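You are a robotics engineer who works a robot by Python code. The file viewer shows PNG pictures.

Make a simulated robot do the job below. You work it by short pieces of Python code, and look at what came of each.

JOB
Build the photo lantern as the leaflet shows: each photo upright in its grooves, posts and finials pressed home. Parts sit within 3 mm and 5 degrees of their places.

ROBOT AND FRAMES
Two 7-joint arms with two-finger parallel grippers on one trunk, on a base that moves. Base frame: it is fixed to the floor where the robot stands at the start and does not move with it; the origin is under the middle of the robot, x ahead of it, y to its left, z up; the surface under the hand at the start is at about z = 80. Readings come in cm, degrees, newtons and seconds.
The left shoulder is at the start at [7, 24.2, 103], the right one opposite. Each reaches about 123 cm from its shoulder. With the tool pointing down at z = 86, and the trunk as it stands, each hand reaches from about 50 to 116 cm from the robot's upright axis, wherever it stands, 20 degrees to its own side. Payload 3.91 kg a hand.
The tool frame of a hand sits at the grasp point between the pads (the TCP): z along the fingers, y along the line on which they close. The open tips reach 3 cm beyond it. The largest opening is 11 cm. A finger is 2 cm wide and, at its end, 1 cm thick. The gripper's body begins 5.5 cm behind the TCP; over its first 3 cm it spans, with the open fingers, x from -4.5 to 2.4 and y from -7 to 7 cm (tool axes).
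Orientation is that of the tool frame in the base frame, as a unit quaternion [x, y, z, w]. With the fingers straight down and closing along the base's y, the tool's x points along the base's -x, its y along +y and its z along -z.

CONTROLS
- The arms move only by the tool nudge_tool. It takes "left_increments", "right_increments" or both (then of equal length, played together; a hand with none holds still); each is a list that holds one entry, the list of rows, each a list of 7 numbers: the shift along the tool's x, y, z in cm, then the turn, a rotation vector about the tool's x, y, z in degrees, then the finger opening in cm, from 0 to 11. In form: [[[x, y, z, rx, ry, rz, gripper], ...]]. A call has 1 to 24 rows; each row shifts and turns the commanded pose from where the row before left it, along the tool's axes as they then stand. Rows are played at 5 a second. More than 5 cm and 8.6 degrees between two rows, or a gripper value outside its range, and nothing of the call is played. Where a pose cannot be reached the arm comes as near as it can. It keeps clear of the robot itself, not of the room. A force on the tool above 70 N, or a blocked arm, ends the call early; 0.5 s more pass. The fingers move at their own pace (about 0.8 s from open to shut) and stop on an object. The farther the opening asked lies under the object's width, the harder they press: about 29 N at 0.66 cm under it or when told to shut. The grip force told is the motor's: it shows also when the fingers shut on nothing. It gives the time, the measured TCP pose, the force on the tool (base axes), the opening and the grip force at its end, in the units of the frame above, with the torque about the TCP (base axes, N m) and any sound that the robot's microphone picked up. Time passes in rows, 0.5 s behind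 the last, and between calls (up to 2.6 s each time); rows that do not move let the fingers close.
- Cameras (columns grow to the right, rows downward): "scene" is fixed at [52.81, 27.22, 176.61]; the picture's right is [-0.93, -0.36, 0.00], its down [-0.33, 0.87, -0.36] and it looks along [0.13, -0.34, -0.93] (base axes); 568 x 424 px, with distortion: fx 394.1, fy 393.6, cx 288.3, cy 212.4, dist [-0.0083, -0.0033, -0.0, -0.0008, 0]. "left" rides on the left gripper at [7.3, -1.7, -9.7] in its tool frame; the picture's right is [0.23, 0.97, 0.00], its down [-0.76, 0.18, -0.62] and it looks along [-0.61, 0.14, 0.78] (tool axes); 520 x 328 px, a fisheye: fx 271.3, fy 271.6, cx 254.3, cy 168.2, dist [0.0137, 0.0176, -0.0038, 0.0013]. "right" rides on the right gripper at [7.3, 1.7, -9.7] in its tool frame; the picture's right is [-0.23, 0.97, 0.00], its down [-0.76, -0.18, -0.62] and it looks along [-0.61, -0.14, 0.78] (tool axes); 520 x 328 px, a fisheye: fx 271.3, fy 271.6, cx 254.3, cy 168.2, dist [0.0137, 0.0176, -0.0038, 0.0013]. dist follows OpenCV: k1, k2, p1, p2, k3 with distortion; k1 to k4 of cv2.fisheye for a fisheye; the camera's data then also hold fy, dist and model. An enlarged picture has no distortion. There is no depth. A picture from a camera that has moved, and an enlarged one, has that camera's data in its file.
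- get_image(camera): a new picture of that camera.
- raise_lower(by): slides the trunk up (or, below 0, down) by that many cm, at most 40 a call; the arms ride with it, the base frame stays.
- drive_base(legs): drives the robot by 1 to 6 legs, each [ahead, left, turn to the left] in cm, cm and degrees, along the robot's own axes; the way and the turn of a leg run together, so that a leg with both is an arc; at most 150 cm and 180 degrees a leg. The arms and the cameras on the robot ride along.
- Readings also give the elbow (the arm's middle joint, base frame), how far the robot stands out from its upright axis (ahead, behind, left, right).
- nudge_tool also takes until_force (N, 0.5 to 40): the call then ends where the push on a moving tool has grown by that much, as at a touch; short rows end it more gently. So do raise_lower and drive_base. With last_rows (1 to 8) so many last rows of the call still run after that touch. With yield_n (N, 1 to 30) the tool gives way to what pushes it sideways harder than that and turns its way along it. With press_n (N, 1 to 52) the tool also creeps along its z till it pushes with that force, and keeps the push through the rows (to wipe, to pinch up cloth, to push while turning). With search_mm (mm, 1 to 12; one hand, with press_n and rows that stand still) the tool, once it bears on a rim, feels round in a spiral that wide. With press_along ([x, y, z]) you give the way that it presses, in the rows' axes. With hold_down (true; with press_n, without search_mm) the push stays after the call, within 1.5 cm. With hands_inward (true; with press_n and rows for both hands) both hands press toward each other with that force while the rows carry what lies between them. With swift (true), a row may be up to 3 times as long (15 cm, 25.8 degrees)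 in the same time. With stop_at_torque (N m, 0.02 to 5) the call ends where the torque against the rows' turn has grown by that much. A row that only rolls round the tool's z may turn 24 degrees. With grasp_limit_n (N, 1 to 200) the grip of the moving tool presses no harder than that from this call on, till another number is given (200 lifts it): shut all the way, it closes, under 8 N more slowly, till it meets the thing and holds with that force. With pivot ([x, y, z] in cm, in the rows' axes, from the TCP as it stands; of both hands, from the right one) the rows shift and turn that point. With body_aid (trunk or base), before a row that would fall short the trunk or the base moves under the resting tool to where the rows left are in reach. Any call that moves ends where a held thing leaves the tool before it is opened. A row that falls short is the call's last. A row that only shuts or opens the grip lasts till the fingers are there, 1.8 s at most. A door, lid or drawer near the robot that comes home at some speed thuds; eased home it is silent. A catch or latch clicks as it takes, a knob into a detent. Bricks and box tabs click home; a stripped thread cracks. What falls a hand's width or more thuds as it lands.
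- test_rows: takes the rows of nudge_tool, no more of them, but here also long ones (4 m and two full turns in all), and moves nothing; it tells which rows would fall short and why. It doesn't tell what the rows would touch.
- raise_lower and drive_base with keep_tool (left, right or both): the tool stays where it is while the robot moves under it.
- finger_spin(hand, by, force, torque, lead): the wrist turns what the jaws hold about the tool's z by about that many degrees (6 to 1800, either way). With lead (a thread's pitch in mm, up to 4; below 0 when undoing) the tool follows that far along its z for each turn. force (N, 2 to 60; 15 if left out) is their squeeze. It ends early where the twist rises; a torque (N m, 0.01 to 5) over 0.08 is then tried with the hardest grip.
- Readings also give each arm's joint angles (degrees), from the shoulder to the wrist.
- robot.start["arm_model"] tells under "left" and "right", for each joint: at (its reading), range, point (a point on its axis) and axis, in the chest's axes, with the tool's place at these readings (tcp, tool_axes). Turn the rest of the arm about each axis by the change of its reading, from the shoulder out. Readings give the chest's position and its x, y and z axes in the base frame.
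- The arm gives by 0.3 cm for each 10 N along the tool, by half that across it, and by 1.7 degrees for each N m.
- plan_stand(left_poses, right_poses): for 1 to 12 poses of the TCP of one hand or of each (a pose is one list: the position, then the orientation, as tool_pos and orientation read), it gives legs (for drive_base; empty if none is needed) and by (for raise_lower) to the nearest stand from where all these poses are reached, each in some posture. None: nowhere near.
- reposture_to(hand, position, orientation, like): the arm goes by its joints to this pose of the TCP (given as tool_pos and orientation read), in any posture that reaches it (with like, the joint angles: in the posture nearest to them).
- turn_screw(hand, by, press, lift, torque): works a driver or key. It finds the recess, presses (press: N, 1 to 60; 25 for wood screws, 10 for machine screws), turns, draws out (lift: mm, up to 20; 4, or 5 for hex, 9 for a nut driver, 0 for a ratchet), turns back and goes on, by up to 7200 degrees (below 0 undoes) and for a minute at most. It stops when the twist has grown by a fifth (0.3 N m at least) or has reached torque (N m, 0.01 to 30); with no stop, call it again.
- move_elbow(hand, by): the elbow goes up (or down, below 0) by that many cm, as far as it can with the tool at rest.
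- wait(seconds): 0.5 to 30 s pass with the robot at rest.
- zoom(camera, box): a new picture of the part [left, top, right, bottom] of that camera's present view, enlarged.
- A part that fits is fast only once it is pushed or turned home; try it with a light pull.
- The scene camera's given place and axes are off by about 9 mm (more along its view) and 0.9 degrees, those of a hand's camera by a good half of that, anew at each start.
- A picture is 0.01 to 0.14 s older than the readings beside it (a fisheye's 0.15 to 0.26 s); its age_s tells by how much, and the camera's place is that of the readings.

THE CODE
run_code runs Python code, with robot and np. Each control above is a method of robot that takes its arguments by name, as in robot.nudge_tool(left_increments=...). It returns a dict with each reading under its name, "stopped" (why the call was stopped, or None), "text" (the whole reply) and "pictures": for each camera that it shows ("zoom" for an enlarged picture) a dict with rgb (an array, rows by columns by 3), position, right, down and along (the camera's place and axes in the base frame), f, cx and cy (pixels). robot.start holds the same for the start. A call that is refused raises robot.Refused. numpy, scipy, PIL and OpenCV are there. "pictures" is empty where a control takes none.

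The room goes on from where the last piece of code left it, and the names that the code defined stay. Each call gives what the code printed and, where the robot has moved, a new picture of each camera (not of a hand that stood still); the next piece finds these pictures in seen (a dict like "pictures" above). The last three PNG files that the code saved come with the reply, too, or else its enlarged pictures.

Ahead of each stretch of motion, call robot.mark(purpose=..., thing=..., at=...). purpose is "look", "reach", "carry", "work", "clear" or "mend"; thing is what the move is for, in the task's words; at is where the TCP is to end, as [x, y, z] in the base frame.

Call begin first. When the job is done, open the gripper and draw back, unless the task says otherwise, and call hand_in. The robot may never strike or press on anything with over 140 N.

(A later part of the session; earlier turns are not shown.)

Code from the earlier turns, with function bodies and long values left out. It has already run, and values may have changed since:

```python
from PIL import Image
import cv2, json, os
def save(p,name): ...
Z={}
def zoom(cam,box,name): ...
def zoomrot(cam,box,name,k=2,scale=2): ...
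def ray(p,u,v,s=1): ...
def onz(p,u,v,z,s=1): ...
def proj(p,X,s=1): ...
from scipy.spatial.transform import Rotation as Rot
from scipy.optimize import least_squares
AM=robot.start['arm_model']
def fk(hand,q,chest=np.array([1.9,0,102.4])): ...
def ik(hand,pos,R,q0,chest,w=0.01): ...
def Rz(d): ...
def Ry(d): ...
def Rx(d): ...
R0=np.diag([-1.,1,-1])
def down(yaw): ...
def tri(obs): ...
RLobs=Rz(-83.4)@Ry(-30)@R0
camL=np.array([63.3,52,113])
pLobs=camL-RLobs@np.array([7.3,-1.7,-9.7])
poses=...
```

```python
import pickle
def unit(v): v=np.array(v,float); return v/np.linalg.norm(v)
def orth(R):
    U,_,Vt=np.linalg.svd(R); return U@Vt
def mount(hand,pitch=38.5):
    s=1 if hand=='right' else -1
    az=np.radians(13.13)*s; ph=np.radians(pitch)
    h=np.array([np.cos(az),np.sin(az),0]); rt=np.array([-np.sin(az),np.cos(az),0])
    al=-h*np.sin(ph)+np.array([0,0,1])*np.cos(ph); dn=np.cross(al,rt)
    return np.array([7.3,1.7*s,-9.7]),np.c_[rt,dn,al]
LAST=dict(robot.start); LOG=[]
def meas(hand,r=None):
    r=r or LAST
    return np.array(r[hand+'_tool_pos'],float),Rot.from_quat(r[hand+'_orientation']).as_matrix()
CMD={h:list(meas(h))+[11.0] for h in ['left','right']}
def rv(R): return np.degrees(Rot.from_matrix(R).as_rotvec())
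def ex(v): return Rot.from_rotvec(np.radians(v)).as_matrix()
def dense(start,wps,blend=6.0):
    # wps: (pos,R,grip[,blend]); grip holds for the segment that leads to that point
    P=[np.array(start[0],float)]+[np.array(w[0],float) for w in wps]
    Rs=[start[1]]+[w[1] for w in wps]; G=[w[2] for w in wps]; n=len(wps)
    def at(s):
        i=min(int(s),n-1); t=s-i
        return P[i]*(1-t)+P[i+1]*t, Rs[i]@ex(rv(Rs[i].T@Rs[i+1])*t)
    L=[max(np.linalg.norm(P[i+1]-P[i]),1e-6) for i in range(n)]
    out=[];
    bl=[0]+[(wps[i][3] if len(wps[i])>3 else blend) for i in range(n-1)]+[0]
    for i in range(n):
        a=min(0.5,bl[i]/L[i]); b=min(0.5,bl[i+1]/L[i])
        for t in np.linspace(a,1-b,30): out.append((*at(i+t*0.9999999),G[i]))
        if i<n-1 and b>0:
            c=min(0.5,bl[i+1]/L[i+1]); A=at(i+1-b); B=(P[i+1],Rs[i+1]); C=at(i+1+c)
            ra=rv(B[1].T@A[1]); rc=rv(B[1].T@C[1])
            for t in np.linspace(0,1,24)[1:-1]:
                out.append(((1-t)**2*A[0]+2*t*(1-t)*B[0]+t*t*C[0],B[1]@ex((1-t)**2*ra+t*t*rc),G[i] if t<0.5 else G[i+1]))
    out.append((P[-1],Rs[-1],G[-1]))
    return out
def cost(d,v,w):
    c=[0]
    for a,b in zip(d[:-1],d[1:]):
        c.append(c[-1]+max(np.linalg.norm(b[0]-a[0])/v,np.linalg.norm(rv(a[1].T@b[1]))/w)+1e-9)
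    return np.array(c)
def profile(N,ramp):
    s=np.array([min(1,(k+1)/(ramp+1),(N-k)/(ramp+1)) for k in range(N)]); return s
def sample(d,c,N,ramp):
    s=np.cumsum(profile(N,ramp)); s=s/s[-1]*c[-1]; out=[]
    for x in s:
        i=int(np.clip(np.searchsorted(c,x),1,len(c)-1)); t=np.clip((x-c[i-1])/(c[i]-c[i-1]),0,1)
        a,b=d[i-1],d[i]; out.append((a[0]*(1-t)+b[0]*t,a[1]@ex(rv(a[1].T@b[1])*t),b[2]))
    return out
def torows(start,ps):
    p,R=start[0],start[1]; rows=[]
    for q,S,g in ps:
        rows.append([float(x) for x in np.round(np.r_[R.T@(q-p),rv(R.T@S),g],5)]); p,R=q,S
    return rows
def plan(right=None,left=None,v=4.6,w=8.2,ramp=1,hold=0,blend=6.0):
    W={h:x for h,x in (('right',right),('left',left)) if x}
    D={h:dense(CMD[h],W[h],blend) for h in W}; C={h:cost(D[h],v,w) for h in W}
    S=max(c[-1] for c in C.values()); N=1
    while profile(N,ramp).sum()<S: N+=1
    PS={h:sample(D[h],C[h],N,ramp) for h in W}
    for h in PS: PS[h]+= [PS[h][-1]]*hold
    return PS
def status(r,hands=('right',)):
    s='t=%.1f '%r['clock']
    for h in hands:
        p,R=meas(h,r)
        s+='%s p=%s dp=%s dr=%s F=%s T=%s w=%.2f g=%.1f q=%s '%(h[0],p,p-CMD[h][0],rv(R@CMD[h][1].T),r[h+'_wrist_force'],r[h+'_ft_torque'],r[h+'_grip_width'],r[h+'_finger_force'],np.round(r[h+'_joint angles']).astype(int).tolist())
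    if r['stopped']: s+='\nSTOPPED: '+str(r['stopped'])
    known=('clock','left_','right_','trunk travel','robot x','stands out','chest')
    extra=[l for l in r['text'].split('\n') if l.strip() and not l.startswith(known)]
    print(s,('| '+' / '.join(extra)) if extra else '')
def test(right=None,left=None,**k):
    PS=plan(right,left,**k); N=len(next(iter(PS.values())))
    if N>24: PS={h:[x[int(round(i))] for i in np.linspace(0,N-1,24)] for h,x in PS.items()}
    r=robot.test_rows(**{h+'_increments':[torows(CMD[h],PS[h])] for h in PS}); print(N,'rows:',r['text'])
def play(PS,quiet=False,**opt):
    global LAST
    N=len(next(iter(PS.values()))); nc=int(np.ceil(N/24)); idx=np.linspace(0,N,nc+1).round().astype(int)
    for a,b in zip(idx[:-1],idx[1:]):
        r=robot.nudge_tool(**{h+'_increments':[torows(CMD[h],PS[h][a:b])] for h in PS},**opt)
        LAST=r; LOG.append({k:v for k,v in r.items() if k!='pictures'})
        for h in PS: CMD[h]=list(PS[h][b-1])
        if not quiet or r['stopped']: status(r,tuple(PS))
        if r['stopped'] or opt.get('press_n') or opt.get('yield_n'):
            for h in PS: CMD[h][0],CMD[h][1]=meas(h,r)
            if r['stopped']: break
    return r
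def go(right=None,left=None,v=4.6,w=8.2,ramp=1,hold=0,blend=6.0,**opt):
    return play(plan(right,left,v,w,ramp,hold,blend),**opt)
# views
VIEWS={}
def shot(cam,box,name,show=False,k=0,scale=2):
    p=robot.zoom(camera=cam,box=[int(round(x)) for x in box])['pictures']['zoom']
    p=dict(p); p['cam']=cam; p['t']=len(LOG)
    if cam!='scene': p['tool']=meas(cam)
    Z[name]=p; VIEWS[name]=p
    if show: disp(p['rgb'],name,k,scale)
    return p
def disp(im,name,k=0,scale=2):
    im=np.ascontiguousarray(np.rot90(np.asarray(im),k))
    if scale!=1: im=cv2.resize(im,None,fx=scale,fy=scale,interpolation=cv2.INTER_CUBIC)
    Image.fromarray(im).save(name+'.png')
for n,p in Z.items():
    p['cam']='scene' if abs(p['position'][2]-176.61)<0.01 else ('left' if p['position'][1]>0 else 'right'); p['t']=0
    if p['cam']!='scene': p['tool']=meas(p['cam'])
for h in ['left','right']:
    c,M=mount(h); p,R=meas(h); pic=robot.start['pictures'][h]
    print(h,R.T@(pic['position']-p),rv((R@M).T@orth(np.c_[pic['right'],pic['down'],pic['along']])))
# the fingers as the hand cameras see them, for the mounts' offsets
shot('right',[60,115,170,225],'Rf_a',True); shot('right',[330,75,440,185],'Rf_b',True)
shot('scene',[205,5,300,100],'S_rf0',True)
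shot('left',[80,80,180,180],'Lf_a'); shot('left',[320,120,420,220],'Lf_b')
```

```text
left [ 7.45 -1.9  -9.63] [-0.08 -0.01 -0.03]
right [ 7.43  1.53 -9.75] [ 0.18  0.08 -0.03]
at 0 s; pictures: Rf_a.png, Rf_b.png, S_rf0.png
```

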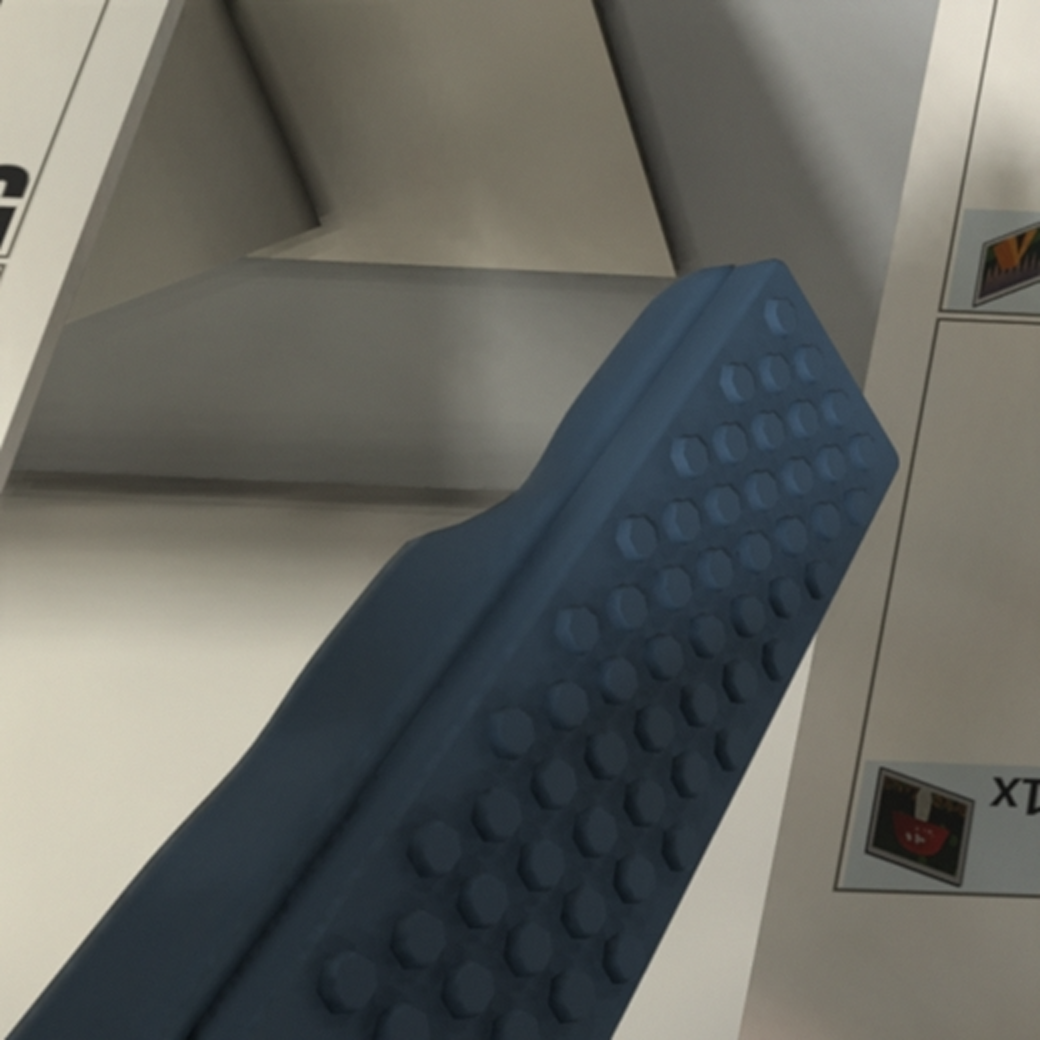

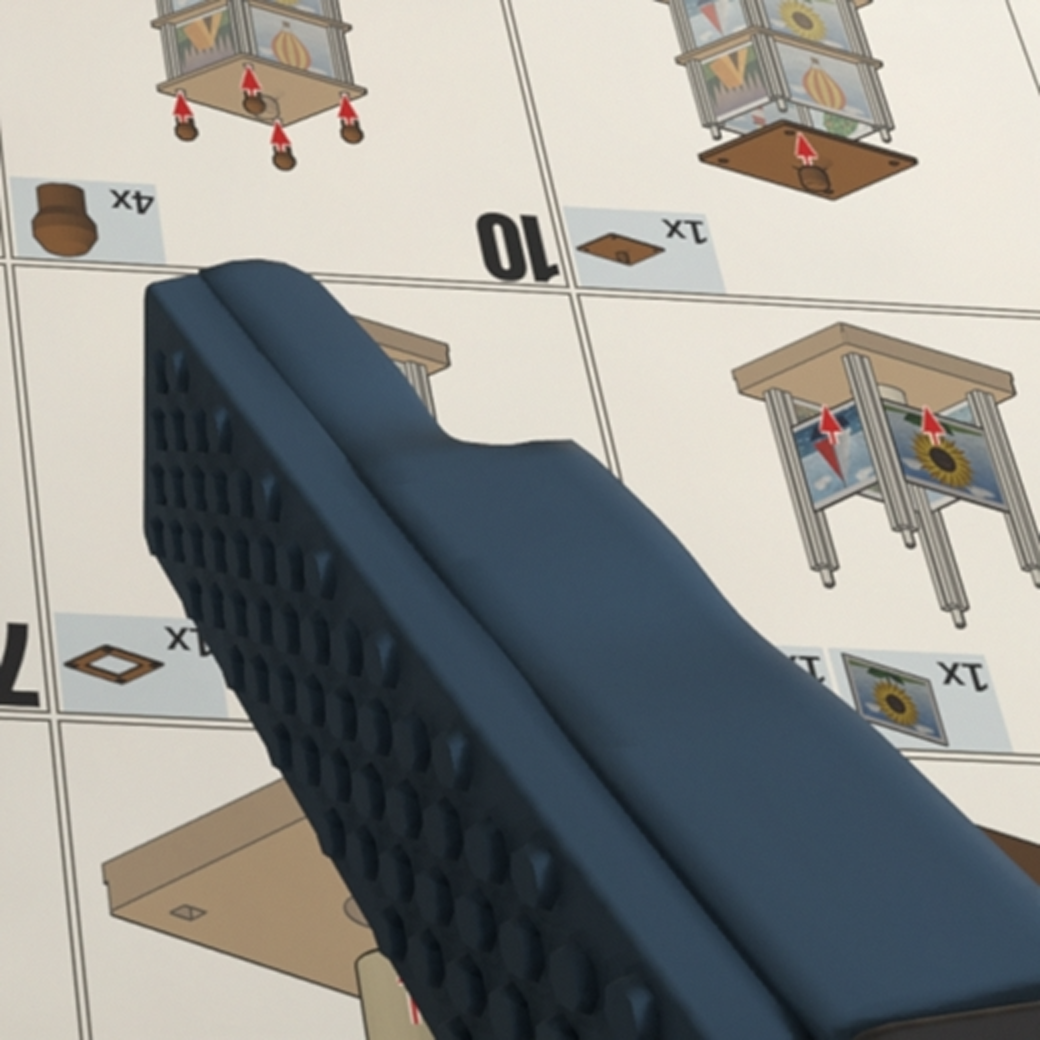

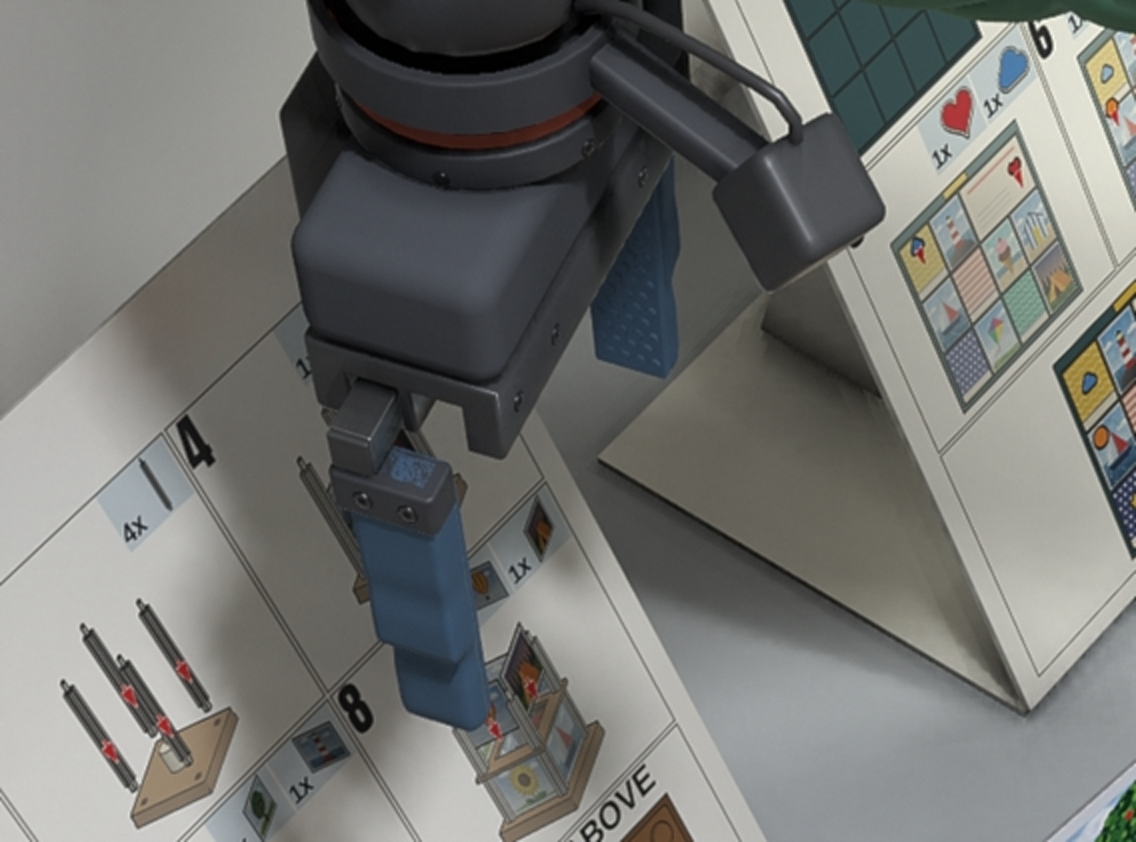

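```python
robot.mark(purpose='reach',thing='candle',at=[43.3,-30,86.5])
r=robot.raise_lower(by=25,keep_tool='both'); LAST=r; LOG.append({k:v for k,v in r.items() if k!='pictures'})
status(r,('left','right')); print(r['robot x, y, heading'],r['chest position'],r['chest axes'])
def camcheck(h):
    pic=robot.get_image(camera=h)['pictures'][h]; c,M=mount(h); p,R=meas(h)
    print(h,'cam in tool',R.T@(pic['position']-p),rv((R@M).T@orth(np.c_[pic['right'],pic['down'],pic['along']])))
camcheck('left');camcheck('right')
```

```text
t=4.4 l p=[ 76.91  25.24 115.16] dp=[-0.09  0.07 -0.08] dr=[ 0.11  0.   -0.  ] F=[0.4, 0.4, 0.2] T=[0.01, -0.01, -0.01] w=11.00 g=0.0 q=[86, 50, -78, 106, 90, -100, 55] r p=[ 84.23 -28.1  111.59] dp=[-0.03 -0.01 -0.05] dr=[-0.11  0.11 -0.  ] F=[0.7, 0.4, -0.1] T=[-0.01, -0.02, 0.01] w=11.01 g=0.1 q=[81, 47, -74, 95, -96, 100, -134]  
[0.15, -0.1, -0.2] [1.15, -0.08, 128.04] [[0.9999, 0.0, -0.0103], [0.0, 1.0, 0.0], [0.0103, 0.0, 0.9999]]
left cam in tool [ 7.58 -1.83 -9.83] [-0.09 -0.07 -0.03]
right cam in tool [ 7.43  1.51 -9.75] [0.16 0.15 0.03]
at 4 s; pictures: scene
```

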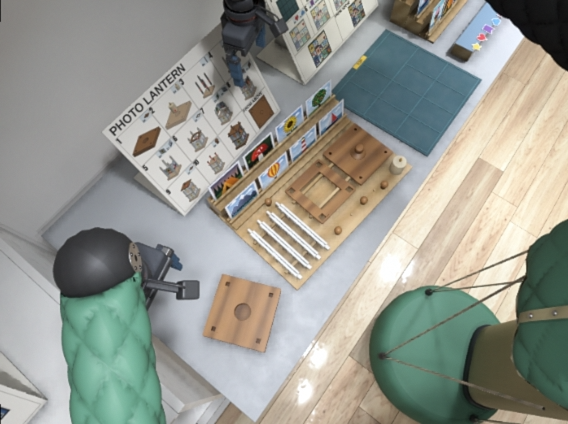

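```python
def rest(s=0.5,hands=('right',),quiet=False):
    global LAST
    r=robot.wait(seconds=s); LAST=r
    if not quiet: status(r,hands)
    return r
for i in range(2):
    rest(0.5,('left','right'))
    for h in ['left','right']:
        pic=robot.zoom(camera=h,box=[200,50,300,150])['pictures']['zoom']; c,M=mount(h); p,R=meas(h)
        print(h,pic['position'],R.T@(pic['position']-p),rv((R@M).T@orth(np.c_[pic['right'],pic['down'],pic['along']])))
test(right=[([62,-29,108],down(0),6.5)],left=[(pLobs,RLobs,11)])
disp(np.zeros((8,8,3),np.uint8),'none',scale=1)
```

```text
t=4.9 l p=[ 76.94  25.21 115.19] dp=[-0.06  0.04 -0.05] dr=[0. 0. 0.] F=[0.6, 0.0, 0.3] T=[-0.02, 0.01, 0.01] w=11.00 g=0.0 q=[86, 50, -78, 106, 90, -100, 55] r p=[ 84.22 -28.1  111.61] dp=[-0.04 -0.01 -0.03] dr=[ 0.    0.11 -0.  ] F=[-0.3, 0.7, 0.2] T=[-0.01, -0.01, 0.0] w=11.01 g=0.0 q=[81, 47, -74, 95, -96, 100, -134]  
left [ 69.37  23.36 125.03] [ 7.59 -1.85 -9.82] [-0.13 -0.    0.03]
right [ 76.78 -26.54 121.35] [ 7.44  1.53 -9.74] [ 0.11  0.09 -0.03]
t=5.4 l p=[ 76.95  25.21 115.19] dp=[-0.05  0.04 -0.05] dr=[0. 0. 0.] F=[-0.8, -0.1, -0.4] T=[0.02, -0.01, 0.01] w=11.00 g=0.0 q=[86, 50, -78, 106, 90, -100, 55] r p=[ 84.23 -28.11 111.61] dp=[-0.03 -0.02 -0.03] dr=[ 0.    0.11 -0.  ] F=[-0.4, 0.5, 0.6] T=[0.0, -0.01, 0.04] w=11.01 g=0.0 q=[81, 47, -74, 95, -96, 100, -134]  
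left [ 69.38  23.36 125.03] [ 7.59 -1.85 -9.82] [-0.13 -0.    0.03]
right [ 76.79 -26.54 121.35] [ 7.44  1.54 -9.74] [ 0.12  0.09 -0.03]
12 rows: every row is in reach
at 5 s; pictures: scene, none.png
```

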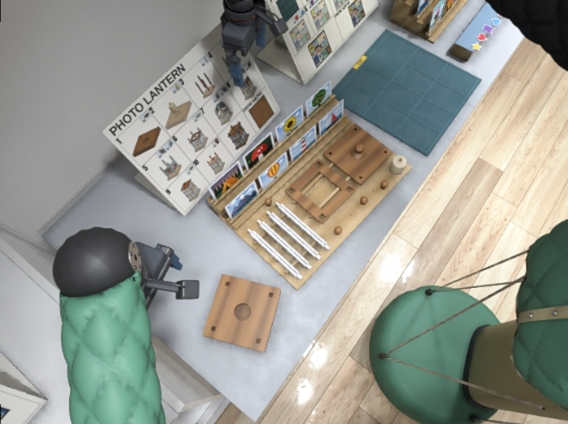

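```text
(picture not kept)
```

```python
def gray(im): return cv2.cvtColor(np.asarray(im),cv2.COLOR_RGB2GRAY).astype(np.float32)
def shift(a,b,u,v,h=25,s=14):
    A=gray(a['rgb'])[v-h:v+h+1,u-h:u+h+1]; B=gray(b['rgb'])[v-h-s:v+h+s+1,u-h-s:u+h+s+1]
    m=cv2.matchTemplate(B,A,cv2.TM_CCOEFF_NORMED); j,i=np.unravel_index(m.argmax(),m.shape)
    f=lambda l,c,r:0.5*(l-r)/(l-2*c+r)
    return np.array([i-s+f(*m[j,i-1:i+2]),j-s+f(*m[j-1:j+2,i])]),m.max()
b=shot('left',[170,0,290,40],'Lbase1'); a=Z['Lbase']
dtool=meas('left')[0]-a['tool'][0]
for u,v in [(100,173),(406,213)]:
    X=onz(a,u,v,82); s,q=shift(a,b,u,v)
    b2=dict(b); b2['position']=a['position']+dtool
    print('seen',s,round(q,3),'by camera data',proj(b,X)-[u,v],'by tool reading',proj(b2,X)-[u,v])
b=shot('left',[0,0,130,110],'Lph1'); a=Z['Lph']
for u,v,z in [(169,181,88),(312,376,92),(418,186,82),(294,431,86)]:
    X=onz(a,u,v,z); s,q=shift(a,b,u,v,h=15)
    b2=dict(b); b2['position']=a['position']+dtool
    print('seen',s,round(q,3),'by camera data',proj(b,X)-[u,v],'by tool reading',proj(b2,X)-[u,v])
b=shot('left',[80,80,180,180],'Lf_a1'); a=Z['Lf_a']; disp(b['rgb'],'Lf_a1',scale=1)
print(a['position'],b['position'],a['along'].tolist(),b['along'].tolist(),a['right'].tolist(),b['right'].tolist())
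b=shot('right',[240,75,335,155],'l7b'); a=Z['l7']
for u,v in [(250,180),(100,400)]:
    X=onz(a,u,v,92); s,q=shift(a,b,u,v)
    print('seen',s,round(q,3),'by camera data',proj(b,X)-[u,v])
```

```text
seen [-1.13  0.91] 0.998 by camera data [-3.09  4.44] by tool reading [-2.6   0.48]
seen [-0.89  0.86] 0.998 by camera data [-4.73  3.88] by tool reading [-2.25  0.26]
seen [-1.57  0.18] 0.991 by camera data [1.38 3.35] by tool reading [-2.07  0.67]
seen [-0.74  0.48] 0.952 by camera data [0.65 1.77] by tool reading [-1.42  0.78]
seen [-0.73  0.38] 0.991 by camera data [-0.34  2.62] by tool reading [-1.57  0.36]
seen [-1.15  0.62] 0.978 by camera data [0.6  1.13] by tool reading [-1.14  0.67]
[ 69.57  23.27 124.88] [ 69.38  23.36 125.03] [0.6058, 0.1414, -0.783] [0.6064, 0.1418, -0.7825] [-0.2274, 0.9738, -0.0] [-0.2268, 0.9739, 0.0007]
seen [1.1  2.72] 0.988 by camera data [1.26 2.46]
seen [1.32 2.7 ] 0.985 by camera data [1.13 2.31]
at 5 s; pictures: Lf_a1.png
```

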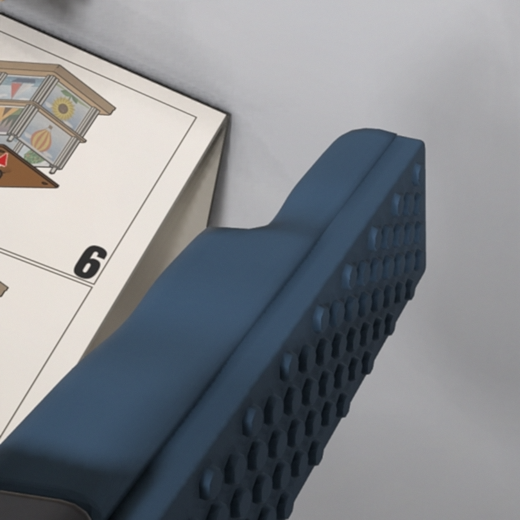

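```python
robot.mark(purpose='reach',thing='candle',at=[43.3,-30,86.5])
r=go(right=[([43.3,-30,101],down(0),6.5)],left=[(pLobs,RLobs,11)])
camcheck('left');camcheck('right')
```

```text
t=9.0 r p=[ 45.43 -29.98 101.45] dp=[2.13 0.02 0.45] dr=[ 0.23  0.57 -0.11] F=[-0.4, 0.0, -0.1] T=[-0.01, -0.03, 0.04] w=6.49 g=0.1 q=[64, 75, -75, 144, -102, 90, -111] l p=[ 66.06  41.2  108.34] dp=[-0.21  0.1   0.09] dr=[0.11 0.12 0.08] F=[-0.3, -0.6, -0.5] T=[0.01, 0.04, -0.03] w=11.00 g=0.2 q=[67, 78, -68, 114, 108, -72, -51]  | right hand out of reach, approached as far as the arm can: row 12 (row 12: joint 4 at its end (1 is at the shoulder); short by 2.2 cm and 0.0 degrees) / left joints allow a turn about the tool's z of: [120.0, -220.0] / right joints allow a turn about the tool's z of: [280.0, -60.0]
left cam in tool [ 7.13 -1.94 -9.58] [0.11 0.13 0.07]
right cam in tool [ 7.48  1.72 -9.95] [-0.26 -0.12 -0.08]
at 9 s; pictures: scene, right, left
```

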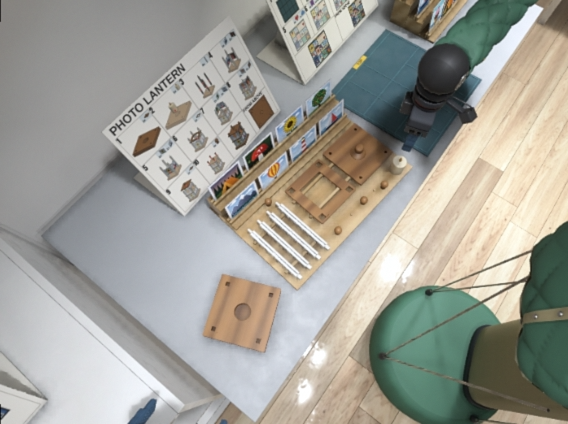

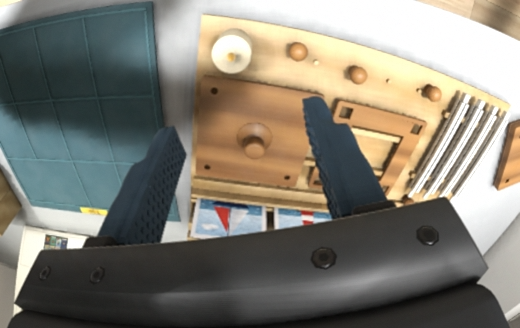

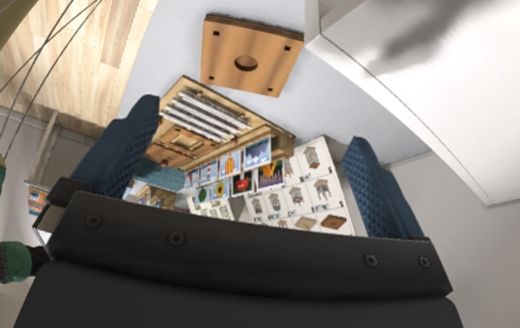

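```python
rest(0.5,('right','left'))
shot('right',[185,15,285,115],'R1_candle',True)
shot('right',[180,100,300,200],'R1_lid')
shot('right',[270,25,380,125],'R1_fin')
shot('right',[330,75,450,195],'R1_frame',True)
shot('right',[410,85,520,205],'R1_posts')
shot('right',[185,180,330,260],'R1_ph')
shot('left',[195,5,310,105],'L1_base',True)
shot('left',[155,75,260,150],'L1_posts')
shot('left',[190,130,290,210],'L1_ph')
shot('left',[245,135,355,235],'L1_leaf')
shot('scene',[385,75,480,170],'S_rf1')
shot('scene',[105,85,200,156],'S_leaf1');shot('scene',[150,135,245,206],'S_leaf2');shot('scene',[185,60,280,131],'S_leaf3')
shot('scene',[195,277,290,348],'S_base')
```

```text
t=9.5 r p=[ 45.46 -29.94 101.44] dp=[2.16 0.06 0.44] dr=[ 0.23  0.57 -0.11] F=[-0.9, -0.6, 0.0] T=[-0.01, -0.02, -0.01] w=6.49 g=0.0 q=[64, 75, -75, 144, -102, 90, -111] l p=[ 66.08  41.2  108.33] dp=[-0.19  0.1   0.08] dr=[0.11 0.12 0.08] F=[0.0, -0.2, -0.5] T=[-0.02, -0.01, 0.0] w=11.00 g=0.1 q=[67, 78, -68, 114, 108, -72, -51]
at 10 s; pictures: scene, R1_candle.png, R1_frame.png, L1_base.png
```

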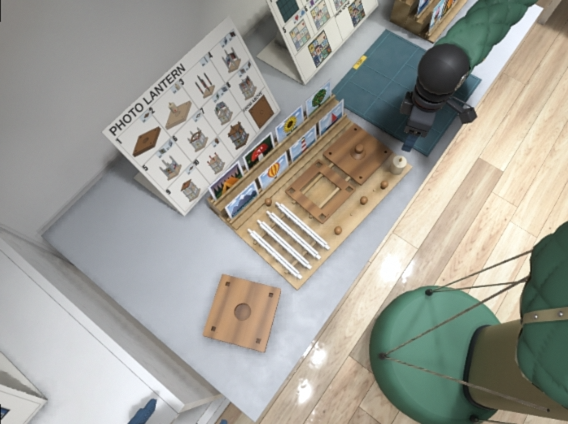

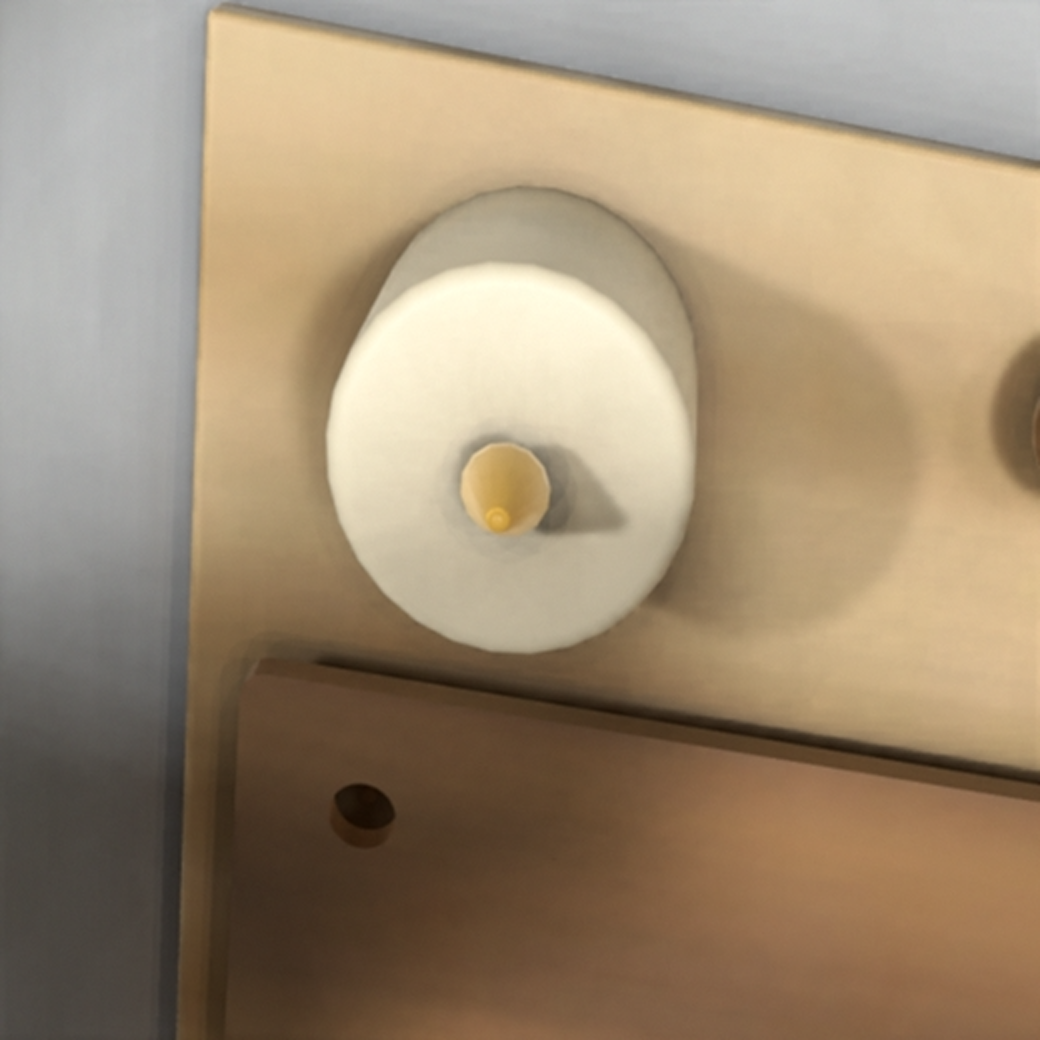

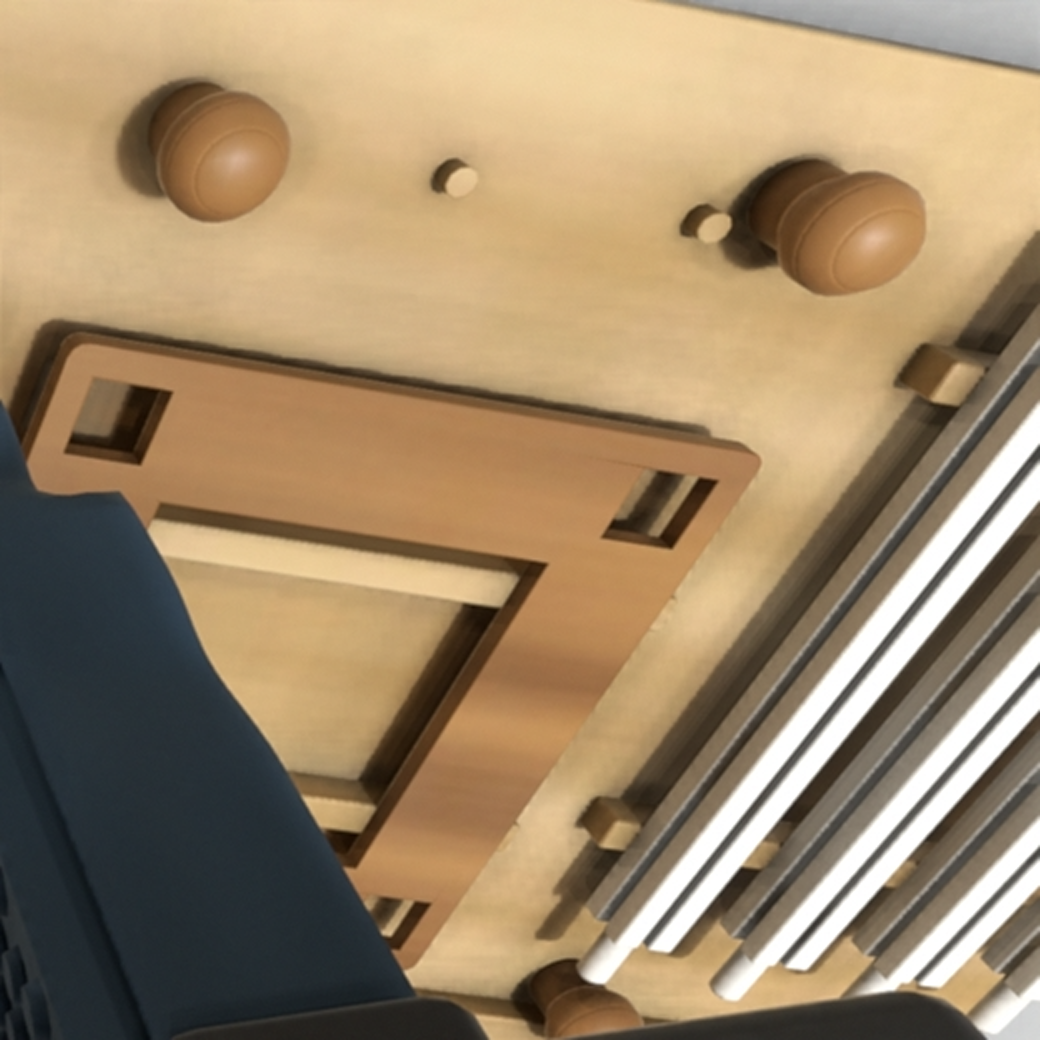

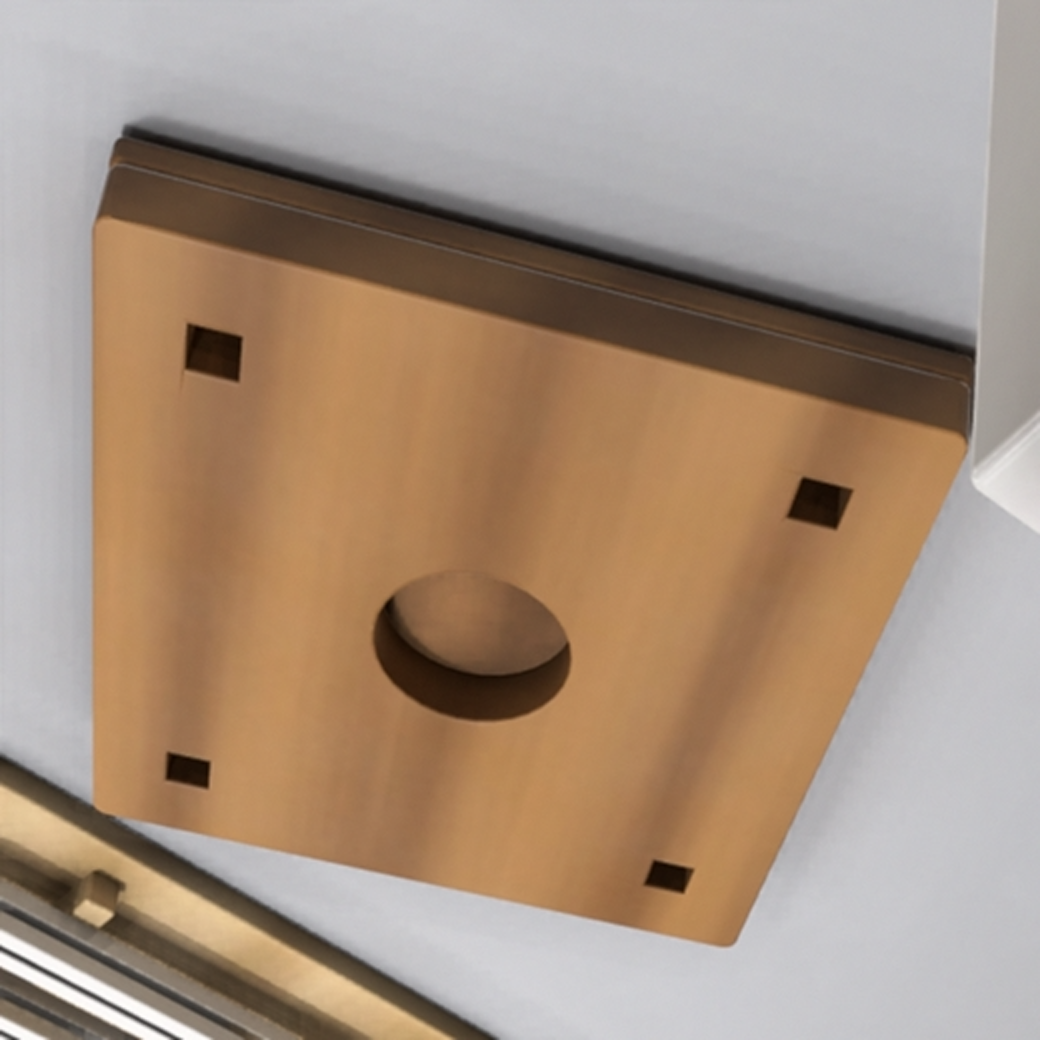

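```python
def exr(v):
    v=np.radians(v); a=np.sqrt(v@v)
    if a<1e-12: return np.eye(3)
    k=v/a; K=np.array([[0,-k[2],k[1]],[k[2],0,-k[0]],[-k[1],k[0],0]])
    return np.eye(3)+np.sin(a)*K+(1-np.cos(a))*K@K
def Rz(d): return exr(np.array([0,0,float(d)]))
def Ry(d): return exr(np.array([0,float(d),0]))
def Rx(d): return exr(np.array([float(d),0,0]))
class PD(dict):
    used=None
    def __getitem__(s,k):
        if s.used is not None: s.used.add(k)
        return dict.__getitem__(s,k)
P=PD(); PRI={}; OBS={}; TOOL={}
def par(n,v,sig,force=False):
    if n in P and not force: return
    v=np.atleast_1d(np.array(v,float)); P[n]=v.copy(); PRI[n]=(v.copy(),np.ones(len(v))*sig)
par('scene',np.zeros(6),[.7,.7,1,.7,.7,.7]); par('right',np.zeros(6),[.35]*3+[.4]*3); par('left',np.zeros(6),[.35]*3+[.4]*3)
MT={h:mount(h) for h in ['left','right']}
SPOS,SROT=0.04,0.07
def reg(h,t,pose):
    k='d_%s%d'%(h,t)
    if k not in TOOL: TOOL[k]=pose; par(k,np.zeros(6),[SPOS]*3+[SROT]*3)
    return k
def toolpose(k):
    p,R=TOOL[k]; d=P[k]; return p+d[:3],exr(d[3:])@R
def campose(p):
    c=P[p['cam']]
    if p['cam']=='scene':
        if 'Rc' not in p: p['Rc']=orth(np.c_[p['right'],p['down'],p['along']])
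        return p['position']+c[:3],p['Rc']@exr(c[3:])
    t,R=toolpose(reg(p['cam'],p['t'],p['tool'])); m,M=MT[p['cam']]
    return t+R@(m+c[:3]),R@M@exr(c[3:])
def pj(p,X):
    C,R=campose(p); d=(np.asarray(X)-C)@R
    return d[...,:2]/d[...,2:]*p['f']+[p['cx'],p['cy']]
def bray(p,uv):
    C,R=campose(p); uv=np.asarray(uv,float)
    d=np.concatenate([(uv-[p['cx'],p['cy']])/p['f'],np.ones(uv.shape[:-1]+(1,))],-1)@R.T
    return C,d/np.linalg.norm(d,axis=-1,keepdims=True)
def bplane(p,uv,X0,n=(0,0,1)):
    C,d=bray(p,uv); n=np.array(n,float); X0=np.array([0,0,X0]) if np.isscalar(X0) else X0
    return C+d*(((X0-C)@n)/(d@n))[...,None]
def h2(u,v): return np.array([(u+.5)/2-.5,(v+.5)/2-.5])
def btri(obs):
    A=np.zeros((3,3));b=np.zeros(3);rs=[]
    for n,uv in obs:
        o,d=bray(Z[n],uv); M=np.eye(3)-np.outer(d,d); A+=M; b+=M@o; rs.append((o,M))
    X=np.linalg.solve(A,b); return X,[round(float(np.linalg.norm(M@(X-o))),2) for o,M in rs]
def ptobs(key,view,fn,uv,sig=1.0):
    p=Z[view]; uv=np.array(uv,float); OBS[(view,key)]=lambda: (pj(p,fn())-uv)/sig
def point(name,obs,sig=1.0):
    par(name,btri([(n,h2(u,v)) for n,u,v in obs])[0],30,True)
    for n,u,v in obs: ptobs(name,n,lambda: P[name],h2(u,v),sig)
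COV={}
def solve(free=None,keys=None,it=6,show=5,hub=1.5):
    keys=list(OBS) if keys is None else list(keys); deps={}
    for k in keys:
        P.used=set(); OBS[k](); deps[k]=[n for n in P.used if free is None or n in free]; P.used=None
    keys=[k for k in keys if deps[k]]
    names=sorted({n for k in keys for n in deps[k]}); off={}; N=0
    for n in names: off[n]=N; N+=len(P[n])
    for _ in range(it):
        H=np.zeros((N,N)); g=np.zeros(N); res={}
        for k in keys:
            f=OBS[k]; r=f(); res[k]=r; cols=[];J=[]
            for n in deps[k]:
                v=P[n]
                for i in range(len(v)):
                    if PRI[n][1][i]<1e-5: continue
                    v[i]+=1e-4; J.append((f()-r)/1e-4); v[i]-=1e-4; cols.append(off[n]+i)
            if not cols: continue
            J=np.array(J).T; w=1/(1+(r/(hub*2))**2) if _>1 or it<=2 else np.minimum(1,hub/np.maximum(abs(r),1e-9))
            H[np.ix_(cols,cols)]+=J.T@(J*w[:,None]); g[cols]+=J.T@(w*r)
        for n in names:
            m,s=PRI[n]; s=np.maximum(s,1e-6); i=np.arange(len(m))+off[n]; H[i,i]+=1/s**2; g[i]+=(P[n]-m)/s**2
        dx=-np.linalg.solve(H,g)
        for n in names: P[n][:]+=dx[off[n]:off[n]+len(P[n])]
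        if abs(dx).max()<5e-4: break
    Cv=np.linalg.inv(H)
    for n in names: COV[n]=np.sqrt(np.diag(Cv)[off[n]:off[n]+len(P[n])])
    res={k:OBS[k]() for k in keys}; allr=np.concatenate(list(res.values()))
    if show is not None: print('fit: %d obs, rms %.2f'%(len(keys),np.sqrt((allr**2).mean())),'worst',[(k,round(float(abs(res[k]).max()),1)) for k in sorted(res,key=lambda k:-abs(res[k]).max())[:show]])
    return res
def pp(*ns):
    for n in ns: print(' ',n,np.round(P[n],3).tolist(),'+-',np.round(COV.get(n,0),2).tolist())
Z['Lbase1']['t']=Z['Lph1']['t']=1
point('m_FR',[('zbase',414,167),('L1_base',669,877),('Lbase',200,347)])
point('m_FL',[('zbase',288,565),('L1_base',820,503),('Lbase',812,427)])
point('m_NR',[('zbase',796,266),('L1_base',188,771)])
point('m_NL',[('zbase',685,672),('L1_base',213,352)])
point('m_f1',[('zframe',555,637),('R1_frame',548,563)])
point('m_f2',[('zframe',757,440),('R1_frame',159,503)])
point('m_f3',[('zframe',339,452),('R1_frame',356,867)])
point('m_lh',[('zlid',760,346),('R1_candle',363,815)])
point('m_peg',[('zframe',853,686),('R1_frame',461,181)])
point('m_tip',[('zlid',908,402),('R1_candle',497,519)],2)
point('m_mo1',[('zph1',402,632),('Lph',725,587)]);point('m_mo2',[('zph1',680,378),('Lph',339,362)])
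point('m_te1',[('zph1',242,446),('Lph',625,753)]);point('m_te2',[('zph1',531,192),('Lph',217,548)])
point('m_mu1',[('zph1',566,158),('zback',922,388),('Lph',160,516)]);point('m_mu2',[('zph2',185,529),('zback',418,279)])
point('m_su1',[('zph2',214,497),('zback',354,262)])
for v,uv,X in [('Rf_a',(785,258),(1,-5.5,3)),('Rf_a',(903,465),(-1,-5.5,3)),('Rf_b',(146,287),(1,5.5,3)),('Rf_b',(146,540),(-1,5.5,3))]:
    def fn(v=v,X=X):
        t,R=toolpose(reg('right',Z[v]['t'],Z[v]['tool'])); return t+R@np.array(X)
    ptobs('fing%s'%(X,),v,fn,h2(*uv),6)
for uv,X in [((664,379),(1,-5.5,3)),((597,358),(-1,-5.5,3))]:
    def fn(X=X):
        t,R=toolpose('d_right0'); return t+R@np.array(X)
    ptobs('fing%s'%(X,),'S_rf0',fn,h2(*uv),2)
solve(); pp('scene','right','left','m_FR','m_FL','m_NR','m_NL','m_f1','m_f2','m_f3','m_lh','m_tip','m_mo1','m_mo2','m_te1','m_te2')
```

```text
fit: 43 obs, rms 0.35 worst [(('Rf_a', 'fing(-1, -5.5, 3)'), 1.1), (('zframe', 'm_f1'), 1.0), (('zph2', 'm_su1'), 0.8), (('Lph', 'm_te2'), 0.8), (('R1_frame', 'm_f1'), 0.8)]
  scene [0.378, 0.232, 0.688, 0.649, -0.42, -0.052] +- [0.49, 0.54, 0.3, 0.33, 0.3, 0.13]
  right [-0.675, 0.508, 0.75, 0.002, 0.149, -0.359] +- [0.09, 0.1, 0.1, 0.27, 0.31, 0.22]
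  left [-0.109, -0.03, -0.391, -0.335, -0.268, 0.28] +- [0.21, 0.19, 0.19, 0.28, 0.21, 0.2]
  m_FR [74.465, 14.84, 82.357] +- [0.08, 0.13, 0.29]
  m_FL [73.216, 25.588, 82.439] +- [0.08, 0.1, 0.27]
  m_NR [63.733, 13.553, 82.348] +- [0.1, 0.15, 0.28]
  m_NL [62.472, 24.313, 82.428] +- [0.11, 0.13, 0.27]
  m_f1 [59.811, -11.89, 81.941] +- [0.12, 0.12, 0.19]
  m_f2 [56.702, -19.307, 81.972] +- [0.12, 0.11, 0.18]
  m_f3 [67.095, -14.946, 81.95] +- [0.13, 0.12, 0.21]
  m_lh [48.884, -34.549, 81.997] +- [0.14, 0.14, 0.31]
  m_tip [44.716, -31.241, 86.671] +- [0.11, 0.1, 0.33]
  m_mo1 [81.399, -1.066, 88.954] +- [0.13, 0.16, 0.32]
  m_mo2 [77.514, -10.401, 89.034] +- [0.1, 0.16, 0.26]
  m_te1 [86.116, -3.033, 92.787] +- [0.14, 0.16, 0.29]
  m_te2 [82.181, -12.262, 93.05] +- [0.11, 0.16, 0.24]
at 10 s; pictures: none, as the robot has not moved
```

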